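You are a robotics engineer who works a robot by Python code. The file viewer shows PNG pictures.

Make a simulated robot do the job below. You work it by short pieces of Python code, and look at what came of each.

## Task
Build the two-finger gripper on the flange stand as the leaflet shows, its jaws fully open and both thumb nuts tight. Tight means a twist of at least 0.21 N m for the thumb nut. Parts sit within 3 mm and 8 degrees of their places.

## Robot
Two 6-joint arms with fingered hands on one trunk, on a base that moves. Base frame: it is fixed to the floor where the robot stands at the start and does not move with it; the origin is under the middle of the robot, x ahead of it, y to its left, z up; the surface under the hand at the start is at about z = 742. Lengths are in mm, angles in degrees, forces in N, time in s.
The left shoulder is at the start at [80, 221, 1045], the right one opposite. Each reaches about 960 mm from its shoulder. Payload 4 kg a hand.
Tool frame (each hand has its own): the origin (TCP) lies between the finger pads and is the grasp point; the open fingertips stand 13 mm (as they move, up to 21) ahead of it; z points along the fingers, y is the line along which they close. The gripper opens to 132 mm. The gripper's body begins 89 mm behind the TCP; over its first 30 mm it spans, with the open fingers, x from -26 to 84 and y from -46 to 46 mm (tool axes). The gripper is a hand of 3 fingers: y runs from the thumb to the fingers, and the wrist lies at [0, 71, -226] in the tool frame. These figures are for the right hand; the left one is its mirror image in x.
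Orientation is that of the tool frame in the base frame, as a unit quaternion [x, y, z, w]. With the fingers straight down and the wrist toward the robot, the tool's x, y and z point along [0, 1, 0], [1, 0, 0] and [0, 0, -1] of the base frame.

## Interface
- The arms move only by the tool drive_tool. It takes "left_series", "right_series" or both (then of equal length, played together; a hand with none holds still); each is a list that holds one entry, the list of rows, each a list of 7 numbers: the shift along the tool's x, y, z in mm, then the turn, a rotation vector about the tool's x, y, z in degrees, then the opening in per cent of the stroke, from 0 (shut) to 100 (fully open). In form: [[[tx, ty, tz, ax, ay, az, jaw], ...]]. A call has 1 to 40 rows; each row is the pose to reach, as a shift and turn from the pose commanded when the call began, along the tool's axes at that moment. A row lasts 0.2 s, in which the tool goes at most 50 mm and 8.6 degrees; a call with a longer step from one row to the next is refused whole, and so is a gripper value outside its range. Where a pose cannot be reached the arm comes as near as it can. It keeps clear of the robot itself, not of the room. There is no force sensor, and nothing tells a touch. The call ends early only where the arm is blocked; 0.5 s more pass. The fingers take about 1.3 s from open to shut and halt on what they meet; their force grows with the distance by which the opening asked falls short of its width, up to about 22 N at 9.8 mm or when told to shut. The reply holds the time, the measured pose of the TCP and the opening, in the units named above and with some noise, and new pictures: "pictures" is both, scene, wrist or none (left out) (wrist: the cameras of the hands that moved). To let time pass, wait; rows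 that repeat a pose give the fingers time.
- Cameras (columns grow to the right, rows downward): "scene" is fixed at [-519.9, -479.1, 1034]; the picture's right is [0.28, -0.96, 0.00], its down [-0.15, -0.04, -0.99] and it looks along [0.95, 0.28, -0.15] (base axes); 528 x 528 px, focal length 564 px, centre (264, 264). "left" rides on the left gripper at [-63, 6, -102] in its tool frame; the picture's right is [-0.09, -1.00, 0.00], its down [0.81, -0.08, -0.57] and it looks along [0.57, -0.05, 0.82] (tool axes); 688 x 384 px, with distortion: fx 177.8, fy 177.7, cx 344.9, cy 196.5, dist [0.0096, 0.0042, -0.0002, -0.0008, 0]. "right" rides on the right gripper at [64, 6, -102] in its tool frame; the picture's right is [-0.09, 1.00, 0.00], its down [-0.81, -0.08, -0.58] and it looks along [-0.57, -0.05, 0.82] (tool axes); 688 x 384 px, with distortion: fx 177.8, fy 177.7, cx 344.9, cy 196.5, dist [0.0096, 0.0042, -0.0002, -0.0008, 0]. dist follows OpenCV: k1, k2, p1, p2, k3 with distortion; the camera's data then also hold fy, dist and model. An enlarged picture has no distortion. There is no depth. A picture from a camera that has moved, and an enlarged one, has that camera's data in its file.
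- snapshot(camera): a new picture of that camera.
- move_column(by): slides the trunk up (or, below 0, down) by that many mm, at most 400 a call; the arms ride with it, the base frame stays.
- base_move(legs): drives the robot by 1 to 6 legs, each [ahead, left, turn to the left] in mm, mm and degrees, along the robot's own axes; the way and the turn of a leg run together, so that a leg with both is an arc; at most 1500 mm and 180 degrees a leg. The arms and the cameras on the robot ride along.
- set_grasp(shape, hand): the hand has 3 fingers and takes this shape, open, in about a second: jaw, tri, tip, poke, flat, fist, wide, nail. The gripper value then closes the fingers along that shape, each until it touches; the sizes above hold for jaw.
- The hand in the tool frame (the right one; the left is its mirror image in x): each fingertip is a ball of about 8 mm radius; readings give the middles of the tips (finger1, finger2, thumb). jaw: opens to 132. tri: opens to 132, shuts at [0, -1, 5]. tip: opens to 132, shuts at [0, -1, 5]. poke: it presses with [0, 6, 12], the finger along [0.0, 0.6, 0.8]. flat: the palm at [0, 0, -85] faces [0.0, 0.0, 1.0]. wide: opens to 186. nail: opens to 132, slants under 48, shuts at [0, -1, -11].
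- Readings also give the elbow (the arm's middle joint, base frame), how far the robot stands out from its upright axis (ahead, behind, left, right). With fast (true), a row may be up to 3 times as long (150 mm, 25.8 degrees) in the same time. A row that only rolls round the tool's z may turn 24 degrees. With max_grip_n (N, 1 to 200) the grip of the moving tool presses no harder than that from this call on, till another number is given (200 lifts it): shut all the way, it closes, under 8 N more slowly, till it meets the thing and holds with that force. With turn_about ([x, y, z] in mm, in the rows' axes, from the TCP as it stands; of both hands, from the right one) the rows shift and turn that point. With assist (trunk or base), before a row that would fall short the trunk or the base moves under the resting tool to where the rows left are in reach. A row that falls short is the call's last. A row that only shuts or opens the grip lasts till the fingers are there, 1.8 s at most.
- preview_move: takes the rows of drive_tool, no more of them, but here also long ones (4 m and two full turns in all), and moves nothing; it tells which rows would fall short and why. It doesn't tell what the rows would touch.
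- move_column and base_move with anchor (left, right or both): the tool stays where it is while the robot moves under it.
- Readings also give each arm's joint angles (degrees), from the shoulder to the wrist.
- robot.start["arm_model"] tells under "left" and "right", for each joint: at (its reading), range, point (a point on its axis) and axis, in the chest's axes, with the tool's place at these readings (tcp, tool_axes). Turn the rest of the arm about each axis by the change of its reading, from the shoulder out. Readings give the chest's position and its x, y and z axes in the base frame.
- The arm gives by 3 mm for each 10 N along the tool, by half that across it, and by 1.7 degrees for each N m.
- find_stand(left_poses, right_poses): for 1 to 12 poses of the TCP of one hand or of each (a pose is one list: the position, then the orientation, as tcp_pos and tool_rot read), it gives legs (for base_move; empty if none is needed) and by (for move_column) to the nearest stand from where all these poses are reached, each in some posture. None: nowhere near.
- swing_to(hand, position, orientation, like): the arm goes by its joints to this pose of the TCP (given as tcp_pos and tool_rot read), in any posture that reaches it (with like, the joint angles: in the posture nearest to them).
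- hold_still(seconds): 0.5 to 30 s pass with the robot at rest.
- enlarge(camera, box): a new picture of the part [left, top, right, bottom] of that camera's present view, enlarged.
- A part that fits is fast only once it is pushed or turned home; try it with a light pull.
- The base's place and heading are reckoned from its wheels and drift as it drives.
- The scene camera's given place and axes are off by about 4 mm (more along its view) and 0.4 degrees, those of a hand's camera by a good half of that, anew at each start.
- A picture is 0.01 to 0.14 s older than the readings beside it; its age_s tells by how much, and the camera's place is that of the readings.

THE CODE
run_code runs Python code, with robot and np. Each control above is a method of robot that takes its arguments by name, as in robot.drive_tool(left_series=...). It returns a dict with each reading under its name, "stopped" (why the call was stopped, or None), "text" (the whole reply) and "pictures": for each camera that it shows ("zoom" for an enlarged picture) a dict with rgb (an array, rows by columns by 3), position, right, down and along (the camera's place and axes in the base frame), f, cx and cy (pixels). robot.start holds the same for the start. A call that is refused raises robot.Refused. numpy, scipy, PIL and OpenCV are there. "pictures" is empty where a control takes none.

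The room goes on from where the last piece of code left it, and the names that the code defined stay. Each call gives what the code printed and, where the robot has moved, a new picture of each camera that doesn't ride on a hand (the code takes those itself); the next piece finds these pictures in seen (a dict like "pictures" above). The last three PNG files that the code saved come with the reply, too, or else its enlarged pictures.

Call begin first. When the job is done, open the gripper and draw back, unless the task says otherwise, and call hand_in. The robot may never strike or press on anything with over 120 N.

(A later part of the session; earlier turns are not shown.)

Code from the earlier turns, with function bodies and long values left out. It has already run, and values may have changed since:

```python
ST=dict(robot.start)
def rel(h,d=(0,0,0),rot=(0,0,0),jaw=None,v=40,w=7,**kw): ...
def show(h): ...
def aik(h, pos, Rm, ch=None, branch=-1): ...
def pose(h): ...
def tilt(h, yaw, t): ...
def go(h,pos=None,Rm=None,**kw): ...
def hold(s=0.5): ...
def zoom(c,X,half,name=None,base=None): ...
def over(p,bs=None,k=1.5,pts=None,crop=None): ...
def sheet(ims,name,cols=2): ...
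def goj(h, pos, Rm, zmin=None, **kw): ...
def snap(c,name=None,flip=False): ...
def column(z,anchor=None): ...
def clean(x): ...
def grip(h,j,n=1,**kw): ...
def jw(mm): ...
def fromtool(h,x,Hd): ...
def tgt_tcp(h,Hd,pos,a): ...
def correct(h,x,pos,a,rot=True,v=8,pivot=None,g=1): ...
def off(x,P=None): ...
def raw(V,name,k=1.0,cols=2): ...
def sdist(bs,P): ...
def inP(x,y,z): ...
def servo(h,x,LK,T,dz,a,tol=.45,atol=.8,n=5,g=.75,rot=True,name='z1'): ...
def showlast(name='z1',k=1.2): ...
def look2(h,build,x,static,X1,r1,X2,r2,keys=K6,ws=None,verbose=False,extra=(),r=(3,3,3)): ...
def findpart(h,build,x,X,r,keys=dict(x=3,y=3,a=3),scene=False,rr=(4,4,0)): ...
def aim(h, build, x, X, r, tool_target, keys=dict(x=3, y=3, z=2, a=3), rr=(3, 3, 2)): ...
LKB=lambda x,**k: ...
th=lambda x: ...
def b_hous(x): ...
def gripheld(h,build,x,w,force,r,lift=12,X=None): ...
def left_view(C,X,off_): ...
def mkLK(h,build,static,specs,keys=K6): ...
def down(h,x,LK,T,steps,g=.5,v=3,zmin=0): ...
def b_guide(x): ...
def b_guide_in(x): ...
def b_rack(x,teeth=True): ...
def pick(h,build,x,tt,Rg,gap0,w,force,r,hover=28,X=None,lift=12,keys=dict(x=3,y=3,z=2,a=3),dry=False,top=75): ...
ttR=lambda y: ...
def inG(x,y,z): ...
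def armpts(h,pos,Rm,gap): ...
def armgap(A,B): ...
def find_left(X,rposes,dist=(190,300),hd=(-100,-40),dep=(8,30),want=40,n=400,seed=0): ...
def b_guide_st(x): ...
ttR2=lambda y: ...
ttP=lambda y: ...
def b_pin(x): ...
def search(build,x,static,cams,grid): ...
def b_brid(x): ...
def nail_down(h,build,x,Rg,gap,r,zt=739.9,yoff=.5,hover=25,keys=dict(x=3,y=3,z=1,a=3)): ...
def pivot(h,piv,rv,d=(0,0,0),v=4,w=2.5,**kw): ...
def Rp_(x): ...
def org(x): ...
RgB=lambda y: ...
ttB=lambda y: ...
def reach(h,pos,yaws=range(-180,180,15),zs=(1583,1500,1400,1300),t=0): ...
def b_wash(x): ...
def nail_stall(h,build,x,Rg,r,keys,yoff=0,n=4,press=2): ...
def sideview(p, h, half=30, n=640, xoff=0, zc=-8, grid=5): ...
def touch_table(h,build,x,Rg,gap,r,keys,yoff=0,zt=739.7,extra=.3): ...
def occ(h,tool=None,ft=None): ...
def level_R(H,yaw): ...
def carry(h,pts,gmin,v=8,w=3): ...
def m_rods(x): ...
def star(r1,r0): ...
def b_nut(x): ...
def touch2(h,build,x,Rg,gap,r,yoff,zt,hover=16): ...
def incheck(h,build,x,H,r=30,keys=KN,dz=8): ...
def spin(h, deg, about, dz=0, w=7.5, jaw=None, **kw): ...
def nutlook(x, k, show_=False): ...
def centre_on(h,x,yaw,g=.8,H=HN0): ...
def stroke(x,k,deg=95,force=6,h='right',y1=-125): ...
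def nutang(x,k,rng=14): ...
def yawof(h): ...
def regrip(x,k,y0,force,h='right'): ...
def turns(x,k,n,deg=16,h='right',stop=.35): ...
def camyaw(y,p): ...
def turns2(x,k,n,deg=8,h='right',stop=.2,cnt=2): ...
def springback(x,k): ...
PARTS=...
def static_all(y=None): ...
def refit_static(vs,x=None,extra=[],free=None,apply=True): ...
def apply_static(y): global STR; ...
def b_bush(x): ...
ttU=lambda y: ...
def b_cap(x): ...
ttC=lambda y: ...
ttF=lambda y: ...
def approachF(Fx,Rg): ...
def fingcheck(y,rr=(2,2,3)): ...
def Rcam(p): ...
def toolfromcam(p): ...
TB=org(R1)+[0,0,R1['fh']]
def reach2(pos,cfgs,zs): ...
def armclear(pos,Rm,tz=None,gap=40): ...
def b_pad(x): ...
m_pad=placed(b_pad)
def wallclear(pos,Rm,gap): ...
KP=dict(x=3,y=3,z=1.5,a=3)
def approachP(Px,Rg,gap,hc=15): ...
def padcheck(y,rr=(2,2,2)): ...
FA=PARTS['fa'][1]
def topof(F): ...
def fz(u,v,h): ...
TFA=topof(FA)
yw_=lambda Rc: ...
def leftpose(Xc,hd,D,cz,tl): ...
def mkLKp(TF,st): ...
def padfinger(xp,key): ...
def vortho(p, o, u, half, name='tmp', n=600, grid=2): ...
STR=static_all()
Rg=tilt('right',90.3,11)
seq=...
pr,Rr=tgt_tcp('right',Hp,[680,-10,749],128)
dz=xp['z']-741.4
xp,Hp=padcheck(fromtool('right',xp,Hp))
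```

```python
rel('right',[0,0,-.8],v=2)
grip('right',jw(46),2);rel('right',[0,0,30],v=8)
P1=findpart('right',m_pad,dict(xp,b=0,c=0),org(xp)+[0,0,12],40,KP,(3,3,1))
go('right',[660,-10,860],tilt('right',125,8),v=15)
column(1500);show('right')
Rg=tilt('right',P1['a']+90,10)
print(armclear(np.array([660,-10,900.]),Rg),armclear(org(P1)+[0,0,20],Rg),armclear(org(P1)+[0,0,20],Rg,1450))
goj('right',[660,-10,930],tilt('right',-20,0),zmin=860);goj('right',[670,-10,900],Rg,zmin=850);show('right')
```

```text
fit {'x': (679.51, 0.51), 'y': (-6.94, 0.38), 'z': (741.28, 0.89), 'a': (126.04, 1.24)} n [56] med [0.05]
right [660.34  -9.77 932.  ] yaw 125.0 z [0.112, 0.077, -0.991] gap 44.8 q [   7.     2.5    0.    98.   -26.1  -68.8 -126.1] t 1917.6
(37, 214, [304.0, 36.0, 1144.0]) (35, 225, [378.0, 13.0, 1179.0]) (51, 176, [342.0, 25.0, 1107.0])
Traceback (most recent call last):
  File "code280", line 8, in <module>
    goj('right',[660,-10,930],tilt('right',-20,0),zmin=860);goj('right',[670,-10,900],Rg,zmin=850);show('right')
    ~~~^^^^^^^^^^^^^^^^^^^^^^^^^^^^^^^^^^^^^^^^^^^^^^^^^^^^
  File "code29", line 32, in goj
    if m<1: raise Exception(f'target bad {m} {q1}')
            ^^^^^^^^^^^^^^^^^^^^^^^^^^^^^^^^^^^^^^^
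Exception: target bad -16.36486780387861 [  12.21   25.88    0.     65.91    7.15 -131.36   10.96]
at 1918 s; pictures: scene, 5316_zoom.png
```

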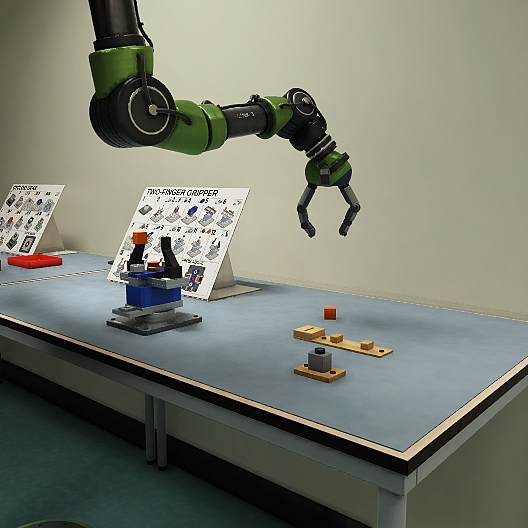

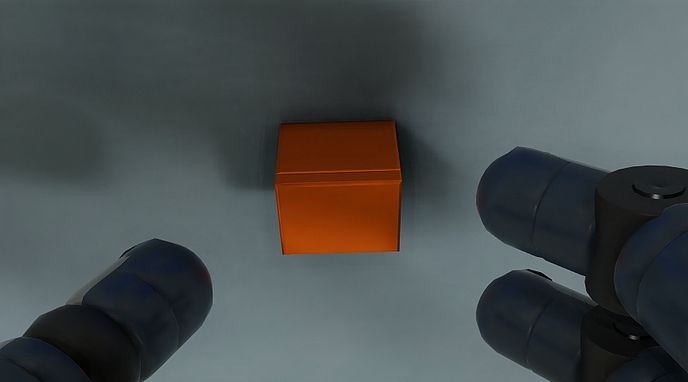

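```python
goj('right',[670,-10,900],Rg,zmin=850);show('right')
column(1450);show('right')
y=approachP(dict(P1,b=0,c=0),Rg,38,hc=14.5);show('right')
vs=[zoom('right',org(P1)+[0,0,12],45),zoom('scene',org(P1)+[0,0,25],60)];raw(vs,'z1',k=1.3)
```

```text
goj box [660. -85. 896.] [791.  30. 978.] tilt 64
right [670.42  -9.52 901.5 ] yaw -143.6 z [-0.106, 0.139, -0.985] gap 44.8 q [ 20.4  13.3   0.   79.2  38.5 -77.7 124. ] t 1927.4
right [669.49  -8.18 849.7 ] yaw -143.6 z [-0.106, 0.139, -0.985] gap 44.8 q [ 20.4  13.2   0.   79.   38.5 -77.6 123.8] t 1928.7
fit {'x': (679.13, 0.32), 'y': (-6.13, 0.49), 'z': (741.07, 0.91), 'a': (126.1, 0.68)} n [72] med [0.03]
[  0.21   1.6  -31.1 ]
fit {'x': (677.55, 0.33), 'y': (-4.99, 0.54), 'z': (741.26, 0.81), 'a': (126.02, 1.0)} n [56] med [0.04]
[  1.41  -0.23 -11.89]
fit {'x': (678.02, 0.35), 'y': (-3.92, 0.55), 'z': (741.42, 0.76), 'a': (126.02, 1.01)} n [56] med [0.04]
[ 0.1  -0.36 -1.88] [678.68  -6.68 762.1 ]
fit {'x': (678.95, 0.34), 'y': (-5.32, 0.55), 'z': (741.4, 0.76), 'a': (126.01, 1.0)} n [56] med [0.03]
[ 0.35 -0.8  -0.34] [677.76  -6.11 760.2 ]
right [677.76  -6.11 760.2 ] yaw -144.2 z [-0.097, 0.139, -0.986] gap 39.1 q [ 19.8  17.6   0.   57.6  42.5 -63.5 112.7] t 1933.3
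at 1933 s; pictures: scene, z1.png
```

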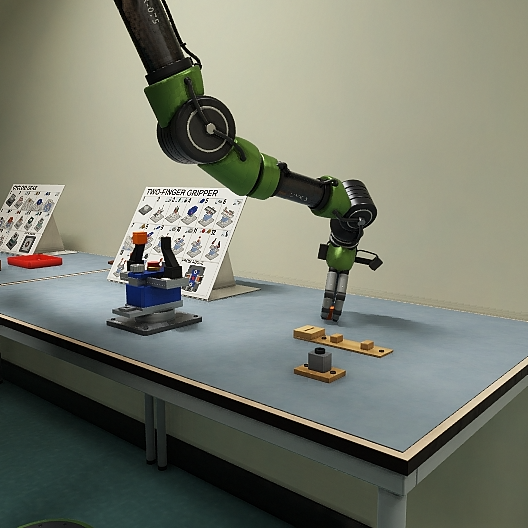

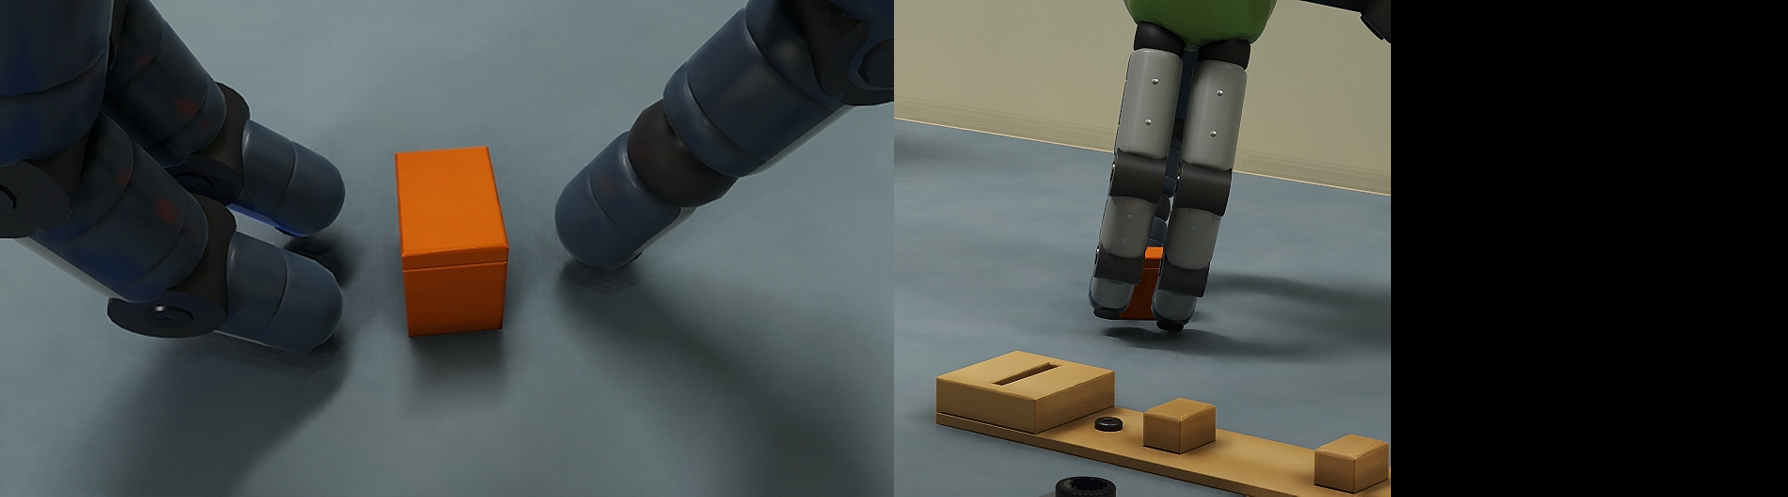

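```python
grip('right',jw(24),1,max_grip_n=7);grip('right',0,2,max_grip_n=7);print(ST['right_fingertips'],ST['right_finger_gap'])
xp,Hp=padcheck(y)
rel('right',[0,0,12],v=3);hold(1.5);print(ST['right_fingertips'],ST['right_finger_gap'])
xp,Hp=padcheck(fromtool('right',xp,Hp));showlast('z2',1.35)
for a_ in (0,180):
    pr,Rr=tgt_tcp('right',Hp,TFA+[0,0,-19],a_);print(a_,yw_(Rr),pr,armclear(pr,Rr,1583),armclear(pr+[0,0,60],Rr,1583))
```

```text
[[11.5, 14.0, 5.4], [-11.7, 14.6, 5.3], [0.2, -15.3, 5.0]] 13.2
fit {'x': (680.0, 0.54), 'y': (-4.71, 0.72), 'z': (742.08, 0.79), 'a': (127.82, 1.34), 'b': (0.51, 1.01), 'c': (-1.99, 1.5)} n [54] med [0.05]
in hand [ 3.28 -1.43 18.18] [-0.18  0.03 -0.98] [-0.98  0.04  0.18] 13.2
[[12.3, 14.4, 5.7], [-11.7, 14.6, 5.3], [0.2, -15.3, 5.0]] 13.2
fit {'x': (679.66, 0.53), 'y': (-4.42, 0.76), 'z': (752.9, 0.8), 'a': (128.09, 1.33), 'b': (0.1, 0.99), 'c': (-2.29, 1.54)} n [50] med [0.03]
in hand [ 3.29 -1.48 18.17] [-0.17  0.04 -0.98] [-0.98  0.04  0.17] 13.2
0 87.7 [417.1  200.78 918.74] (8, 167, [144.0, 24.0, 1213.0]) (0, 227, [139.0, 19.0, 1215.0])
180 -92.3 [416.77 199.3  918.74] (31, 179, [125.0, 59.0, 1213.0]) (24, 237, [118.0, 58.0, 1215.0])
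at 1939 s; pictures: scene, z2.png
```

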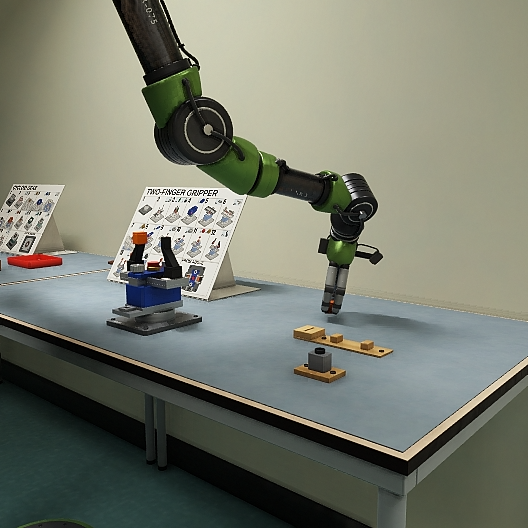

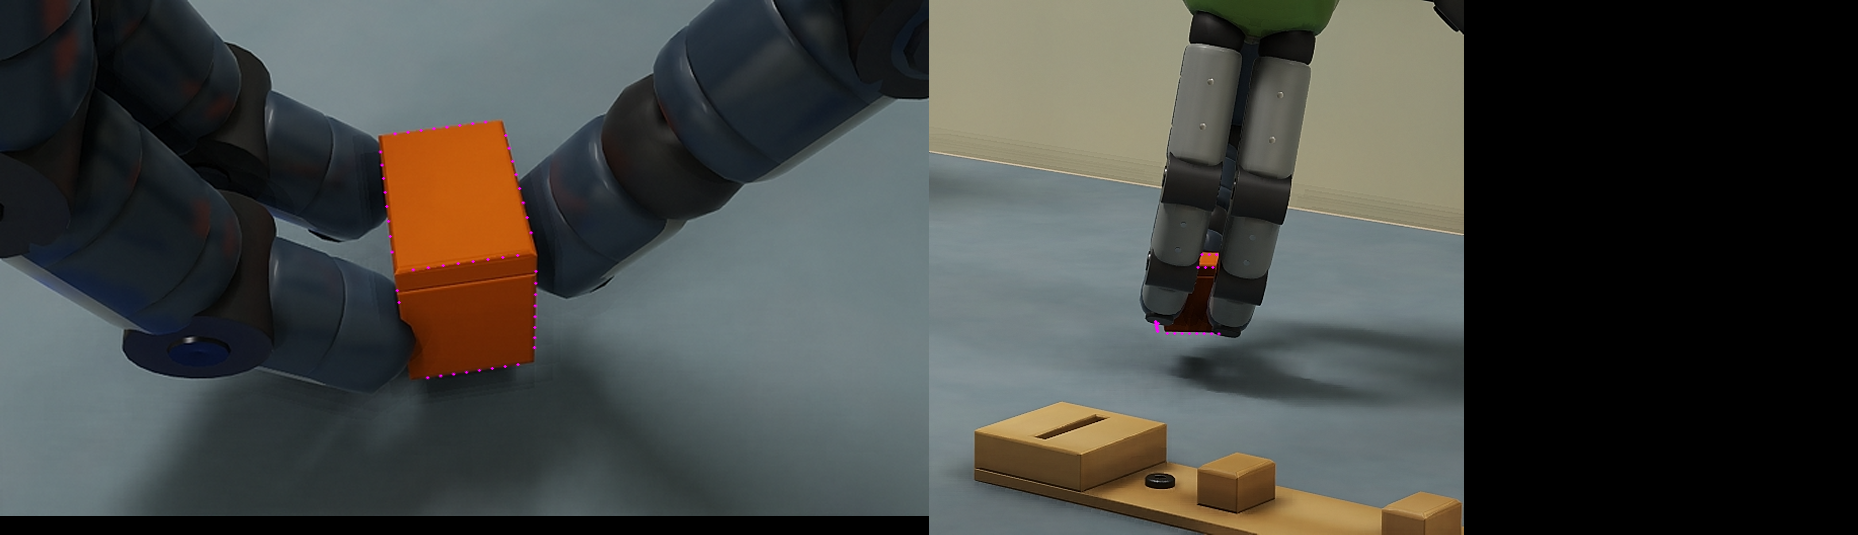

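```python
carry('right',[([630,20,800],tilt('right',-125,10))],11,v=12,w=3)
column(1583);show('right')
pr,Rr=tgt_tcp('right',Hp,TFA+[0,0,35],180)
carry('right',[([520,140,975],Rr),(pr,Rr)],11,v=12,w=3)
xp,Hp=padcheck(fromtool('right',xp,Hp))
def leftopts(Xc,RA,hds=(-80,-70,-65,-60,-55,-50,-40),Ds=(220,250,280),czs=(880,910),tls=(35,45),want=40):
  out=[]
  for hd in hds:
    for D in Ds:
      for cz in czs:
        for tl in tls:
          p,Rm=leftpose(Xc,hd,D,cz,tl);q,m,el=aik('left',p,Rm)
          if m<12 or abs(q[5])<18: continue
          A=armpts('left',p,Rm,132);g=min(armgap(A,B) for B in RA);g2=(sdist(STR,A[:,:3])-A[:,3]).min();zl=(A[:,2]-A[:,3]).min()
          if min(g,g2)>want and zl>775: out.append((hd,D,cz,tl,round(m),round(g),round(g2),round(zl),q.round().tolist()))
  return out
RA=[armpts('right',*tgt_tcp('right',Hp,TFA+[0,0,dz],180),17) for dz in (35,-19)]
for o in leftopts(TFA,RA): print(o)
```

```text
at [630  20 800] gap 12.3
right [629.88  17.98 929.4 ] yaw -125.1 z [-0.146, 0.102, -0.984] gap 12.3 q [ 18.7  10.6   0.   74.8  41.3 -83.2 106.2] t 1943.0
at [520 140 975] gap 12.3
at [417. 199. 973.] gap 12.3
fit {'x': (414.96, 0.69), 'y': (202.45, 0.63), 'z': (956.96, 0.8), 'a': (179.97, 1.33), 'b': (0.04, 0.98), 'c': (1.13, 1.64)} n [51] med [0.03]
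in hand [ 3.41 -1.82 18.14] [-0.17  0.02 -0.98] [-0.98  0.04  0.17] 12.3
(-80, 280, 880, 45, 35, 143, 49, 834, [-7.0, -31.0, 0.0, 86.0, 88.0, -19.0, 136.0])
(-80, 280, 910, 45, 23, 132, 59, 864, [-7.0, -33.0, 0.0, 94.0, 76.0, -20.0, 149.0])
(-70, 280, 880, 35, 33, 141, 57, 815, [-45.0, -33.0, 0.0, 88.0, -72.0, -25.0, -42.0])
(-70, 280, 910, 35, 30, 140, 59, 845, [-45.0, -36.0, 0.0, 96.0, -64.0, -26.0, -51.0])
(-65, 280, 880, 35, 33, 144, 57, 815, [-63.0, -33.0, 0.0, 88.0, -69.0, -42.0, -30.0])
(-65, 280, 880, 45, 30, 146, 52, 834, [-62.0, -36.0, 0.0, 88.0, -83.0, -38.0, -12.0])
(-65, 280, 910, 35, 30, 143, 60, 845, [-63.0, -36.0, 0.0, 96.0, -64.0, -44.0, -36.0])
(-65, 280, 910, 45, 27, 133, 56, 864, [-62.0, -39.0, 0.0, 95.0, -78.0, -39.0, -18.0])
(-60, 280, 880, 35, 28, 147, 57, 815, [-79.0, -32.0, 0.0, 88.0, -62.0, -58.0, -22.0])
(-60, 280, 880, 45, 22, 148, 51, 834, [-85.0, -34.0, 0.0, 87.0, -70.0, -60.0, -6.0])
(-60, 280, 910, 35, 28, 146, 59, 845, [-79.0, -35.0, 0.0, 95.0, -60.0, -61.0, -26.0])
(-60, 280, 910, 45, 22, 134, 56, 864, [-85.0, -37.0, 0.0, 95.0, -67.0, -62.0, -11.0])
(-55, 280, 880, 35, 16, 150, 55, 815, [-91.0, -30.0, 0.0, 87.0, -56.0, -71.0, -15.0])
(-55, 280, 910, 35, 16, 149, 58, 845, [-91.0, -33.0, 0.0, 95.0, -54.0, -74.0, -19.0])
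at 1949 s; pictures: scene, 5365_zoom.png, 5367_zoom.png
```

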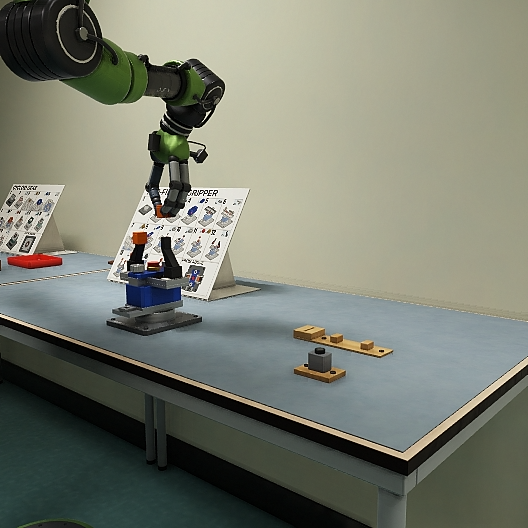

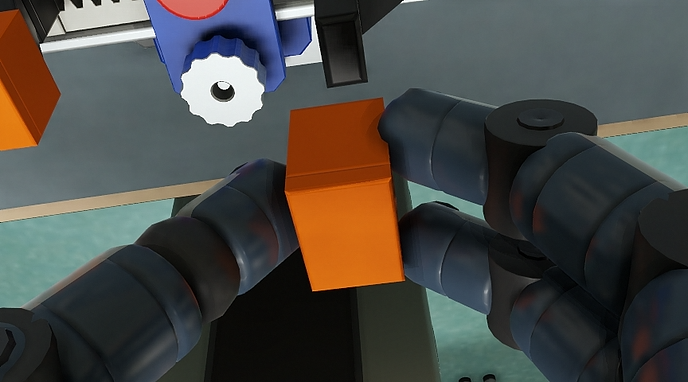

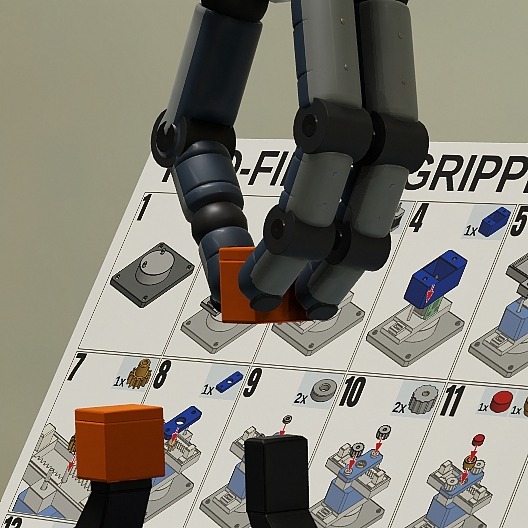

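```python
left_view([322,488,903],TB+[0,0,15],-15)
go('left',*leftpose(TFA,-65,280,880,45),v=15);show('left')
LKp=mkLKp(TFA,STR)
xp,f,vs=LKp(xp,verbose=True);print(off(xp,TFA),ST['right_finger_gap'])
xp=correct('right',xp,TFA+[0,0,14],180+FA['a'],v=8,g=.8)
xp,f,vs=LKp(xp);print(off(xp,TFA),FA['a'])
xp=servo('right',xp,LKp,TFA,4,180+FA['a'],tol=.4,atol=1.0,g=.6);showlast('z1',1.3);show('right')
```

```text
left [375.32 400.22 839.1 ] yaw -152.3 z [0.211, -0.408, -0.888] gap 131.9 q [-39.5 -34.6   0.   93.7 -57.3 -32.3 -60.3] t 1957.5
left [353.44 350.59 857.6 ] yaw -155.0 z [0.3, -0.64, -0.707] gap 131.9 q [-62.6 -36.    0.   88.8 -82.  -38.6 -12.6] t 1958.9
fit {'x': (415.4, 0.28), 'y': (201.05, 0.29), 'z': (956.81, 0.17), 'a': (179.74, 0.89), 'b': (-0.5, 0.81), 'c': (1.36, 0.78)} n [813, 172, 987] med [0.17, 0.11, 0.16]
  cam shifts [array([ 0.93, -1.36, -0.72]), array([-1.08,  0.18, -0.22]), array([ 0.24, -0.37, -0.03])]
(array([-1.54,  1.02, 37.58]), array([179.74,  -0.5 ,   1.36])) 12.3
(array([-0.69, -0.48, 14.25]), array([-179.96,   -0.47,    0.57])) 0.22419329684472988
servo [0.43 0.78 2.36] [-179.88   -0.34    0.06]
servo [0.39 0.41 3.81] [-179.94   -0.3     0.21]
servo [0.24 0.23 4.23] [-179.92   -0.37    0.25]
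right [417.47 200.33 942.6 ] yaw -92.1 z [-0.167, -0.018, -0.986] gap 12.3 q [-12.2 -18.1   0.  106.8  39.6 -87.  106.8] t 1962.0
at 1962 s; pictures: scene, z1.png
```

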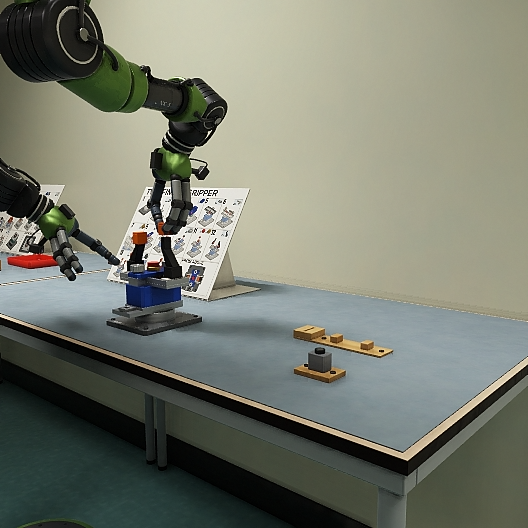

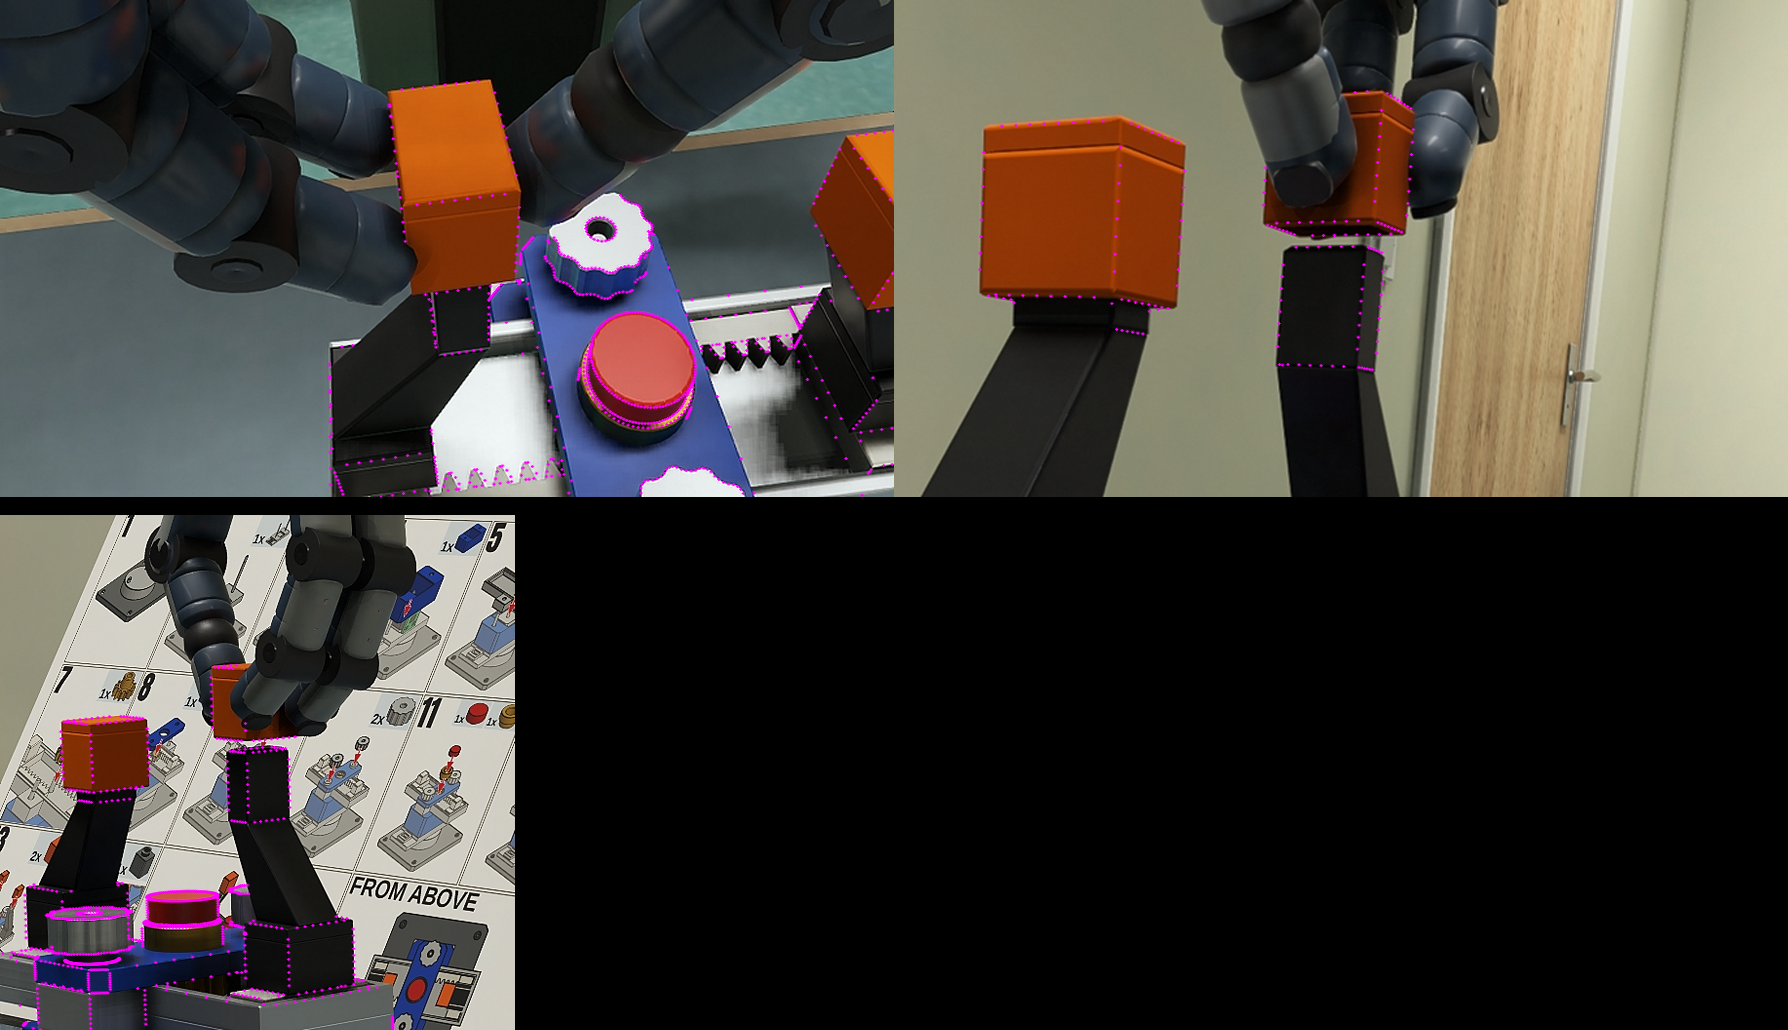

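```python
xp=down('right',xp,LKp,TFA,[3,3,3,3,3,3,3,2,2],zmin=-19.5,g=.35);showlast('z1',1.3)
```

```text
down 3 [ 0.24 -0.68  2.08] [-179.91    0.22    0.16] tcp [416.58 198.4  940.4 ] gap 12.3
down 3 [ 0.11 -0.13 -1.02] [-179.92    0.37    0.42] tcp [415.75 200.   936.8 ] gap 12.3
down 3 [ 0.05  0.01 -4.23] [-180.03    0.39    0.32] tcp [416.9  200.85 934.3 ] gap 12.3
down 3 [ 0.23  0.43 -7.47] [-179.95    0.32    0.63] tcp [417.87 200.41 930.  ] gap 12.3
down 3 [ 0.28 -0.27 -9.67] [-180.16   -0.29    0.57] tcp [417.62 199.75 927.3 ] gap 12.2
down 3 [  0.39  -0.04 -13.56] [-180.11   -0.03    0.53] tcp [417.4  199.75 924.3 ] gap 12.2
down 3 [  0.44  -0.18 -16.82] [-180.01   -0.08    0.68] tcp [417.94 200.   919.9 ] gap 12.2
down 2 [  0.71   0.18 -17.87] [-180.07    0.01    0.62] tcp [417.99 198.92 920.1 ] gap 12.2
down 2 [  0.3    0.64 -19.17] [-180.03    0.37    0.11] tcp [416.38 201.05 919.1 ] gap 12.2
at 1969 s; pictures: scene, z1.png
```

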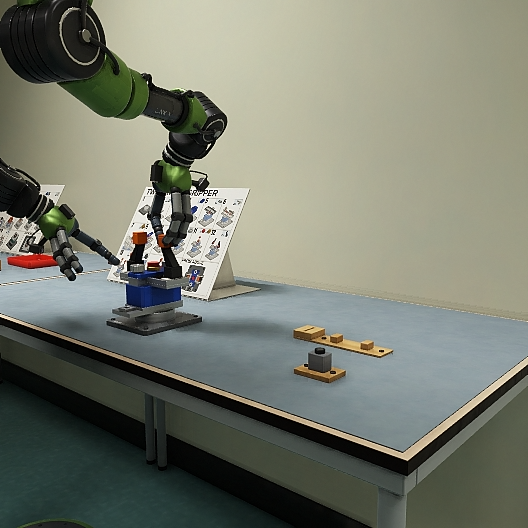

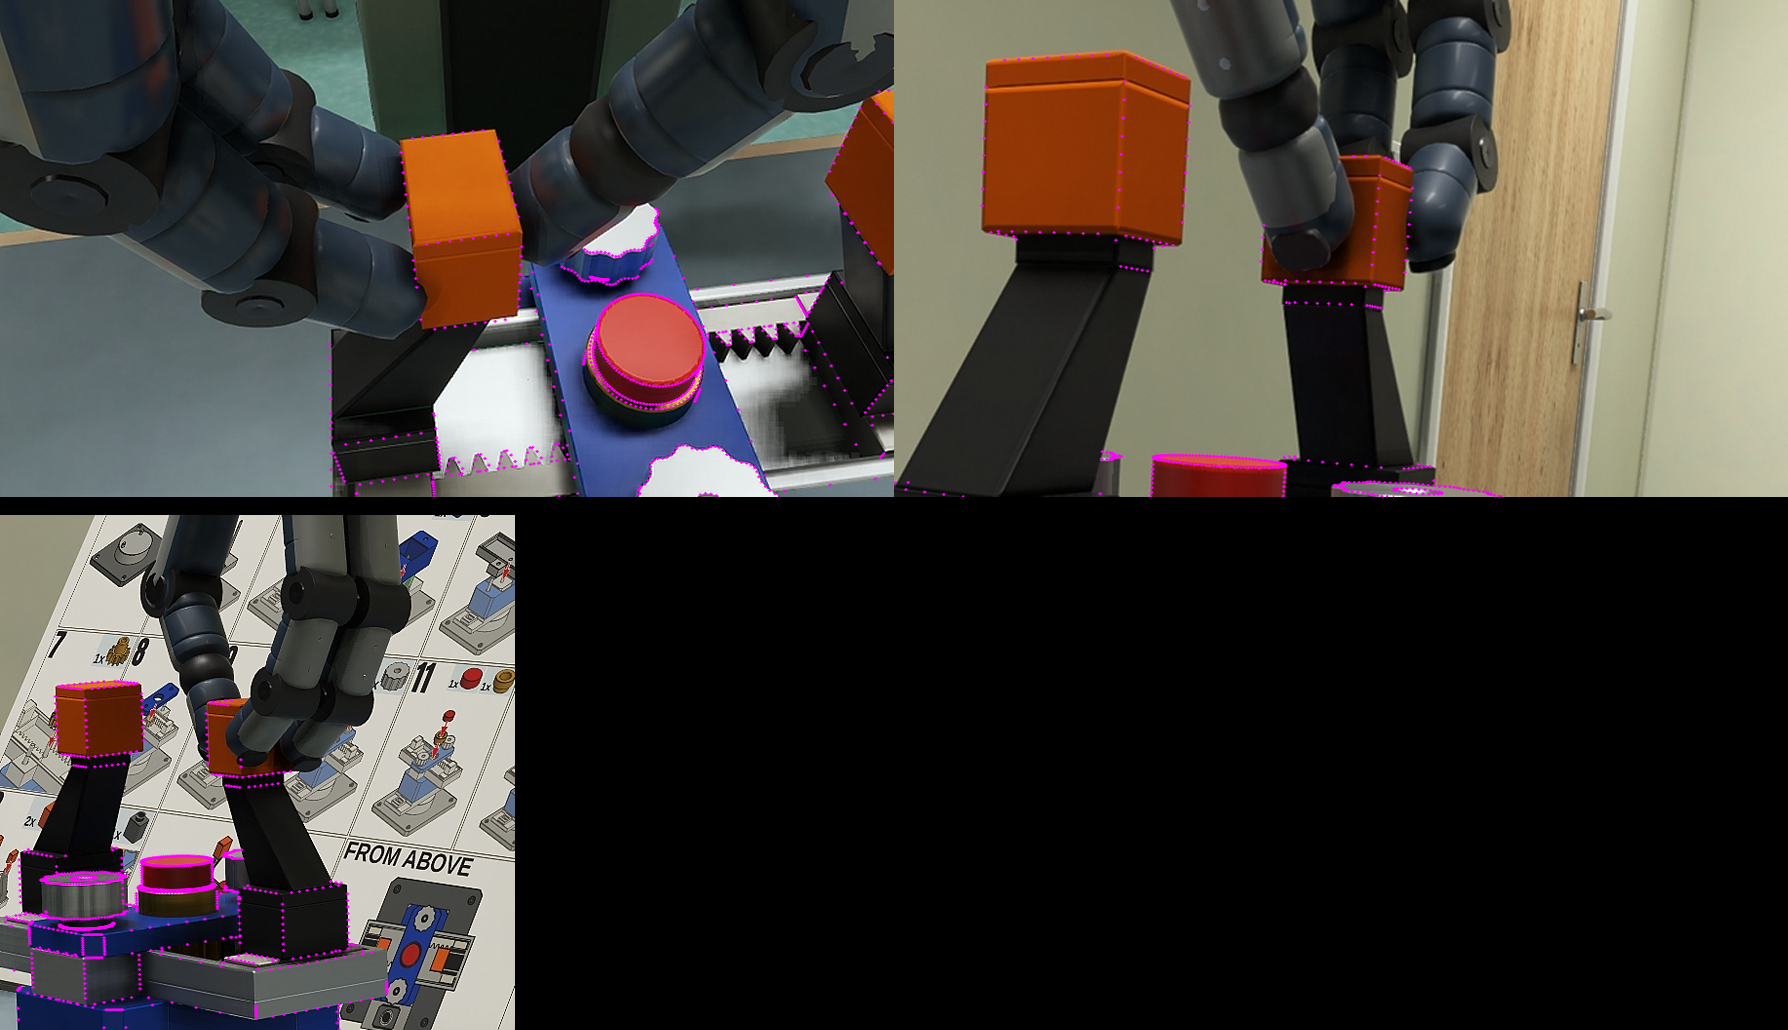

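```python
grip('right',0,2,max_grip_n=12)
z0=pose('right')[0][2];tot=0
for dz in (2,2,1.5):
    rel('right',[0,-.3,-dz],v=2);tot+=dz;xp=padfinger(xp,'fa');print('   force est',round((tot-(z0-pose('right')[0][2]))/.3))
hold(.5)
rel('right',[0,0,4.5],v=3);grip('right',0,1,max_grip_n=7);xp=padfinger(xp,'fa')
for dz in (1.2,1.2,1.2,1.2):
    rel('right',[0,0,dz],v=2);xp,f,vs=LKp(xp,r=(1,1,2.5));xp=padfinger(xp,'fa')
showlast('z1',1.3)
```

```text
pad [  0.73   0.6  -19.02] finger top [ 0.21  0.35 -0.22] base dz -0.12 rel z -18.8 tcp [417.62 200.73 917.1 ] 12.9
   force est 0
pad [  0.45   0.63 -19.14] finger top [-0.07  0.37 -0.29] base dz -0.2 rel z -18.84 tcp [417.48 200.78 916.7 ] 13.1
   force est 6
pad [  0.37   0.48 -19.34] finger top [-0.12  0.19 -0.27] base dz -0.21 rel z -19.07 tcp [416.93 199.33 916.5 ] 13.9
   force est 10
pad [  0.04   0.3  -19.15] finger top [-0.28  0.21 -0.27] base dz -0.17 rel z -18.89 tcp [416.31 199.49 916.8 ] 13.6
pad [  0.16   0.22 -19.08] finger top [-0.24  0.32 -0.31] base dz -0.18 rel z -18.78 tcp [416.22 199.45 917.  ] 13.1
pad [  0.22  -0.03 -18.94] finger top [-0.14  0.1  -0.26] base dz -0.18 rel z -18.68 tcp [416.17 198.33 918.6 ] 13.0
pad [  0.24  -0.23 -18.72] finger top [-0.12 -0.13 -0.13] base dz -0.1 rel z -18.59 tcp [416.12 198.2  919.1 ] 12.5
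pad [  0.19  -0.42 -17.88] finger top [-0.21 -0.22 -0.18] base dz -0.19 rel z -17.7 tcp [416.59 198.62 919.5 ] 12.7
at 1975 s; pictures: scene, z1.png
```

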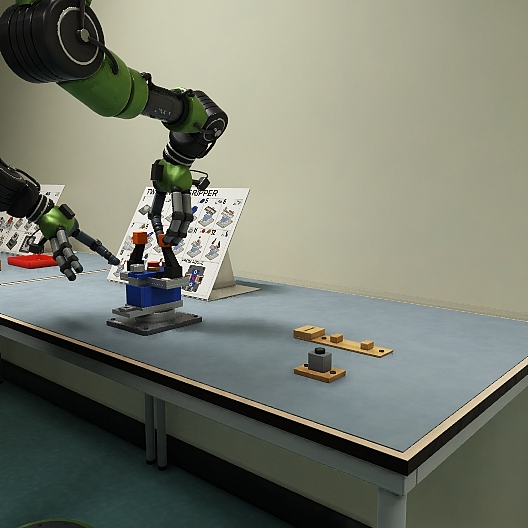

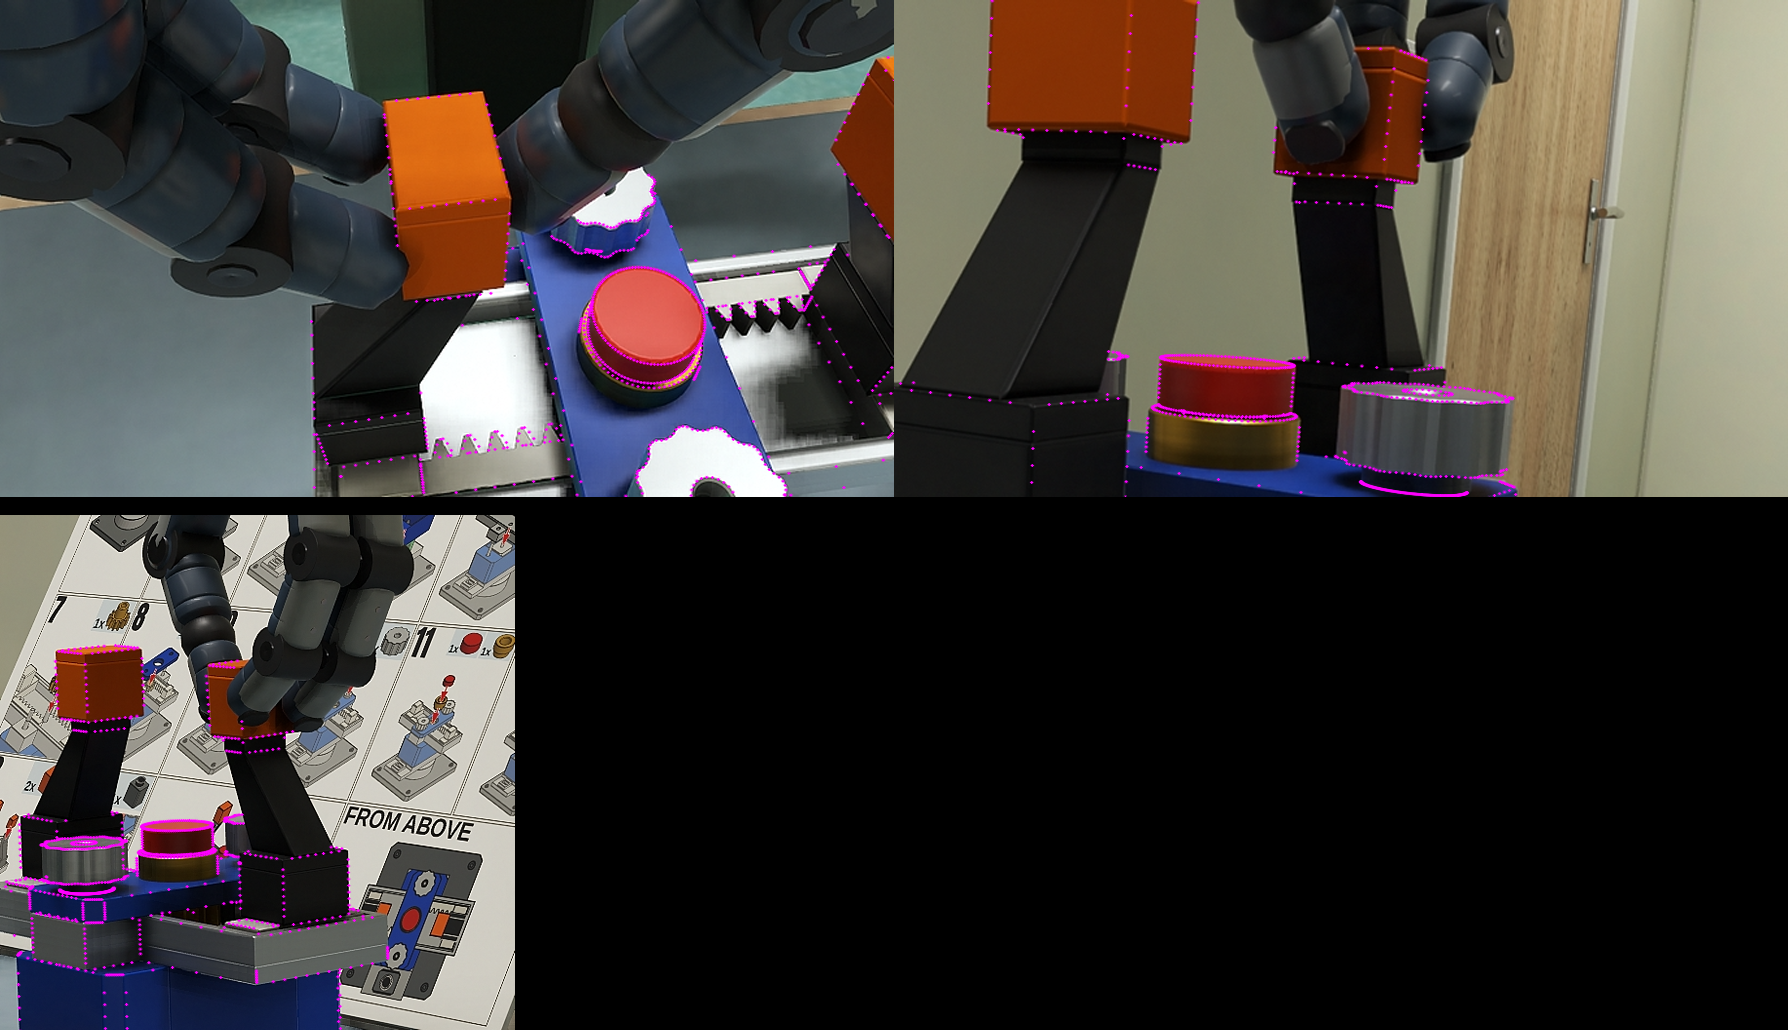

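```python
rel('right',[0,0,-2.5],v=2);xp,f,vs=LKp(dict(xp,z=xp['z']-1),r=(1,1,2));print(off(xp,TFA))
rel('right',[0,0,-2.5],v=2);xp=padfinger(xp,'fa')
rel('right',[0,0,1.5],v=2)
grip('right',jw(38),2)
rel('right',[0,0,45],v=10)
xp,f,vs=LKp(xp);print(off(xp,TFA));xp=padfinger(xp,'fa');showlast('z1',1.3)
PA=clean(xp);PARTS['pa']=[m_pad,PA];STR=static_all()
```

```text
(array([  0.1 ,  -0.42, -18.67]), array([-180.62,   -0.45,    0.31]))
pad [  0.35  -0.19 -18.91] finger top [-0.13 -0.06 -0.25] base dz -0.19 rel z -18.66 tcp [416.94 198.57 917.8 ] 11.7
(array([  0.29,   0.04, -19.17]), array([-180.18,    0.9 ,   -0.09]))
pad [  0.31   0.1  -19.19] finger top [-0.14  0.35 -0.27] base dz -0.11 rel z -18.93 tcp [416.73 197.59 963.8 ] 36.5
at 1980 s; pictures: scene, z1.png
```

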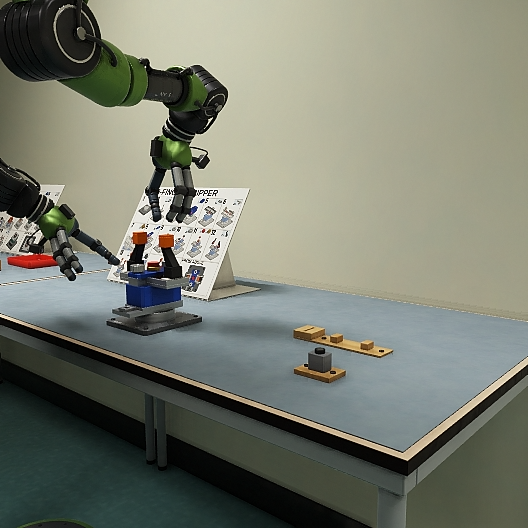

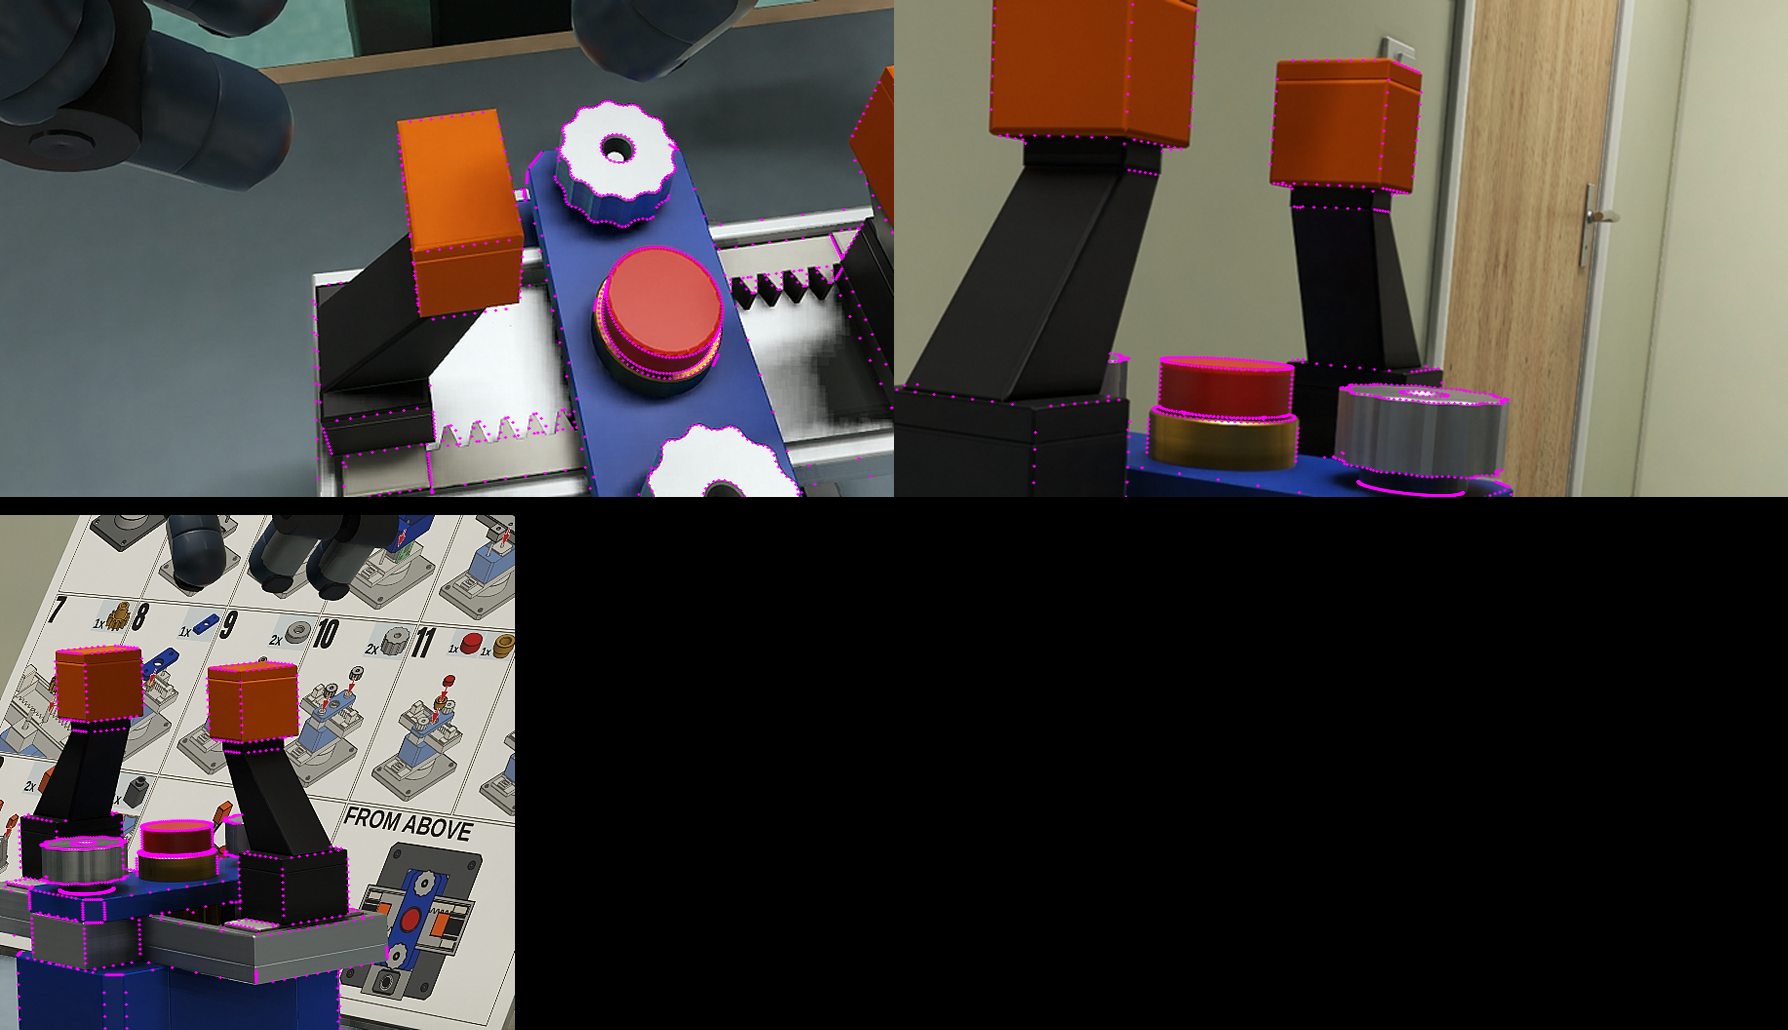

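```python
SK=inP(-65.5,0,14);print(SK)
vs=[zoom('scene',[383,-188,765],45),zoom('scene',SK+[0,0,20],50),zoom('left',SK+[0,0,15],45),snap('left')]
sheet([over(vs[0],k=1.6),over(vs[1],k=1.6)],'z1',2);raw(vs[2:],'z2',k=1.35)
for t_ in (0,15): reach('right',[383,-188,790],zs=(1583,1500),t=t_)
```

```text
[352.16 243.44 784.54]
1583 [(-180, 41, -6, -54), (-165, 40, -3, -64), (-150, 40, 0, -73), (-135, 34, 3, -81), (-120, 28, 6, -87), (-105, 23, 9, -92), (-90, 20, 11, -95), (-75, 18, 12, -97), (-60, 17, 13, -98), (-45, 17, 13, -98), (-30, 18, 12, -97), (-15, 20, 10, -95), (0, 24, 8, -91), (15, 29, 5, -86), (30, 36, 2, -79), (45, 44, -1, -71), (60, 53, -4, -62), (75, 60, -6, -51), (90, 58, -8, -40), (105, 43, -10, -30), (120, 8, -11, -23), (135, 19, -11, -24), (150, 46, -10, -32), (165, 43, -8, -43)]
1500 [(-180, 41, -12, -65), (-165, 39, -9, -76), (-150, 30, -6, -85), (-135, 21, -3, -94), (-120, 14, -1, -101), (-105, 7, 1, -108), (0, 9, 1, -106), (15, 16, -2, -99), (30, 23, -4, -92), (45, 32, -7, -83), (60, 42, -10, -73), (75, 53, -12, -62), (90, 52, -14, -52), (105, 31, -16, -42), (135, 11, -17, -38), (150, 37, -16, -45), (165, 43, -14, -54)]
1583 [(-180, 37, 4, -66), (-165, 38, 8, -74), (-150, 35, 12, -80), (-135, 31, 15, -84), (-120, 27, 18, -88), (-105, 24, 20, -91), (-90, 22, 20, -93), (-75, 19, 19, -96), (-60, 18, 17, -97), (-45, 17, 14, -98), (-30, 19, 10, -96), (-15, 22, 6, -93), (0, 27, 2, -88), (15, 34, -2, -81), (30, 43, -6, -72), (45, 55, -9, -60), (60, 55, -11, -48), (75, 53, -13, -34), (90, 50, -13, -22), (120, 22, -10, -26), (135, 37, -7, -37), (150, 36, -4, -48), (165, 36, 0, -58)]
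1500 [(-180, 37, -3, -78), (-165, 28, 0, -87), (-150, 21, 3, -94), (-135, 14, 6, -101), (-120, 9, 8, -106), (-15, 7, -1, -108), (0, 13, -5, -102), (15, 22, -9, -93), (30, 32, -12, -83), (45, 44, -15, -71), (60, 48, -18, -58), (75, 47, -19, -45), (90, 44, -19, -35), (105, 8, -18, -33), (120, 8, -16, -38), (135, 29, -14, -48), (150, 36, -10, -58), (165, 36, -7, -69)]
at 1980 s; pictures: z1.png, z2.png
```

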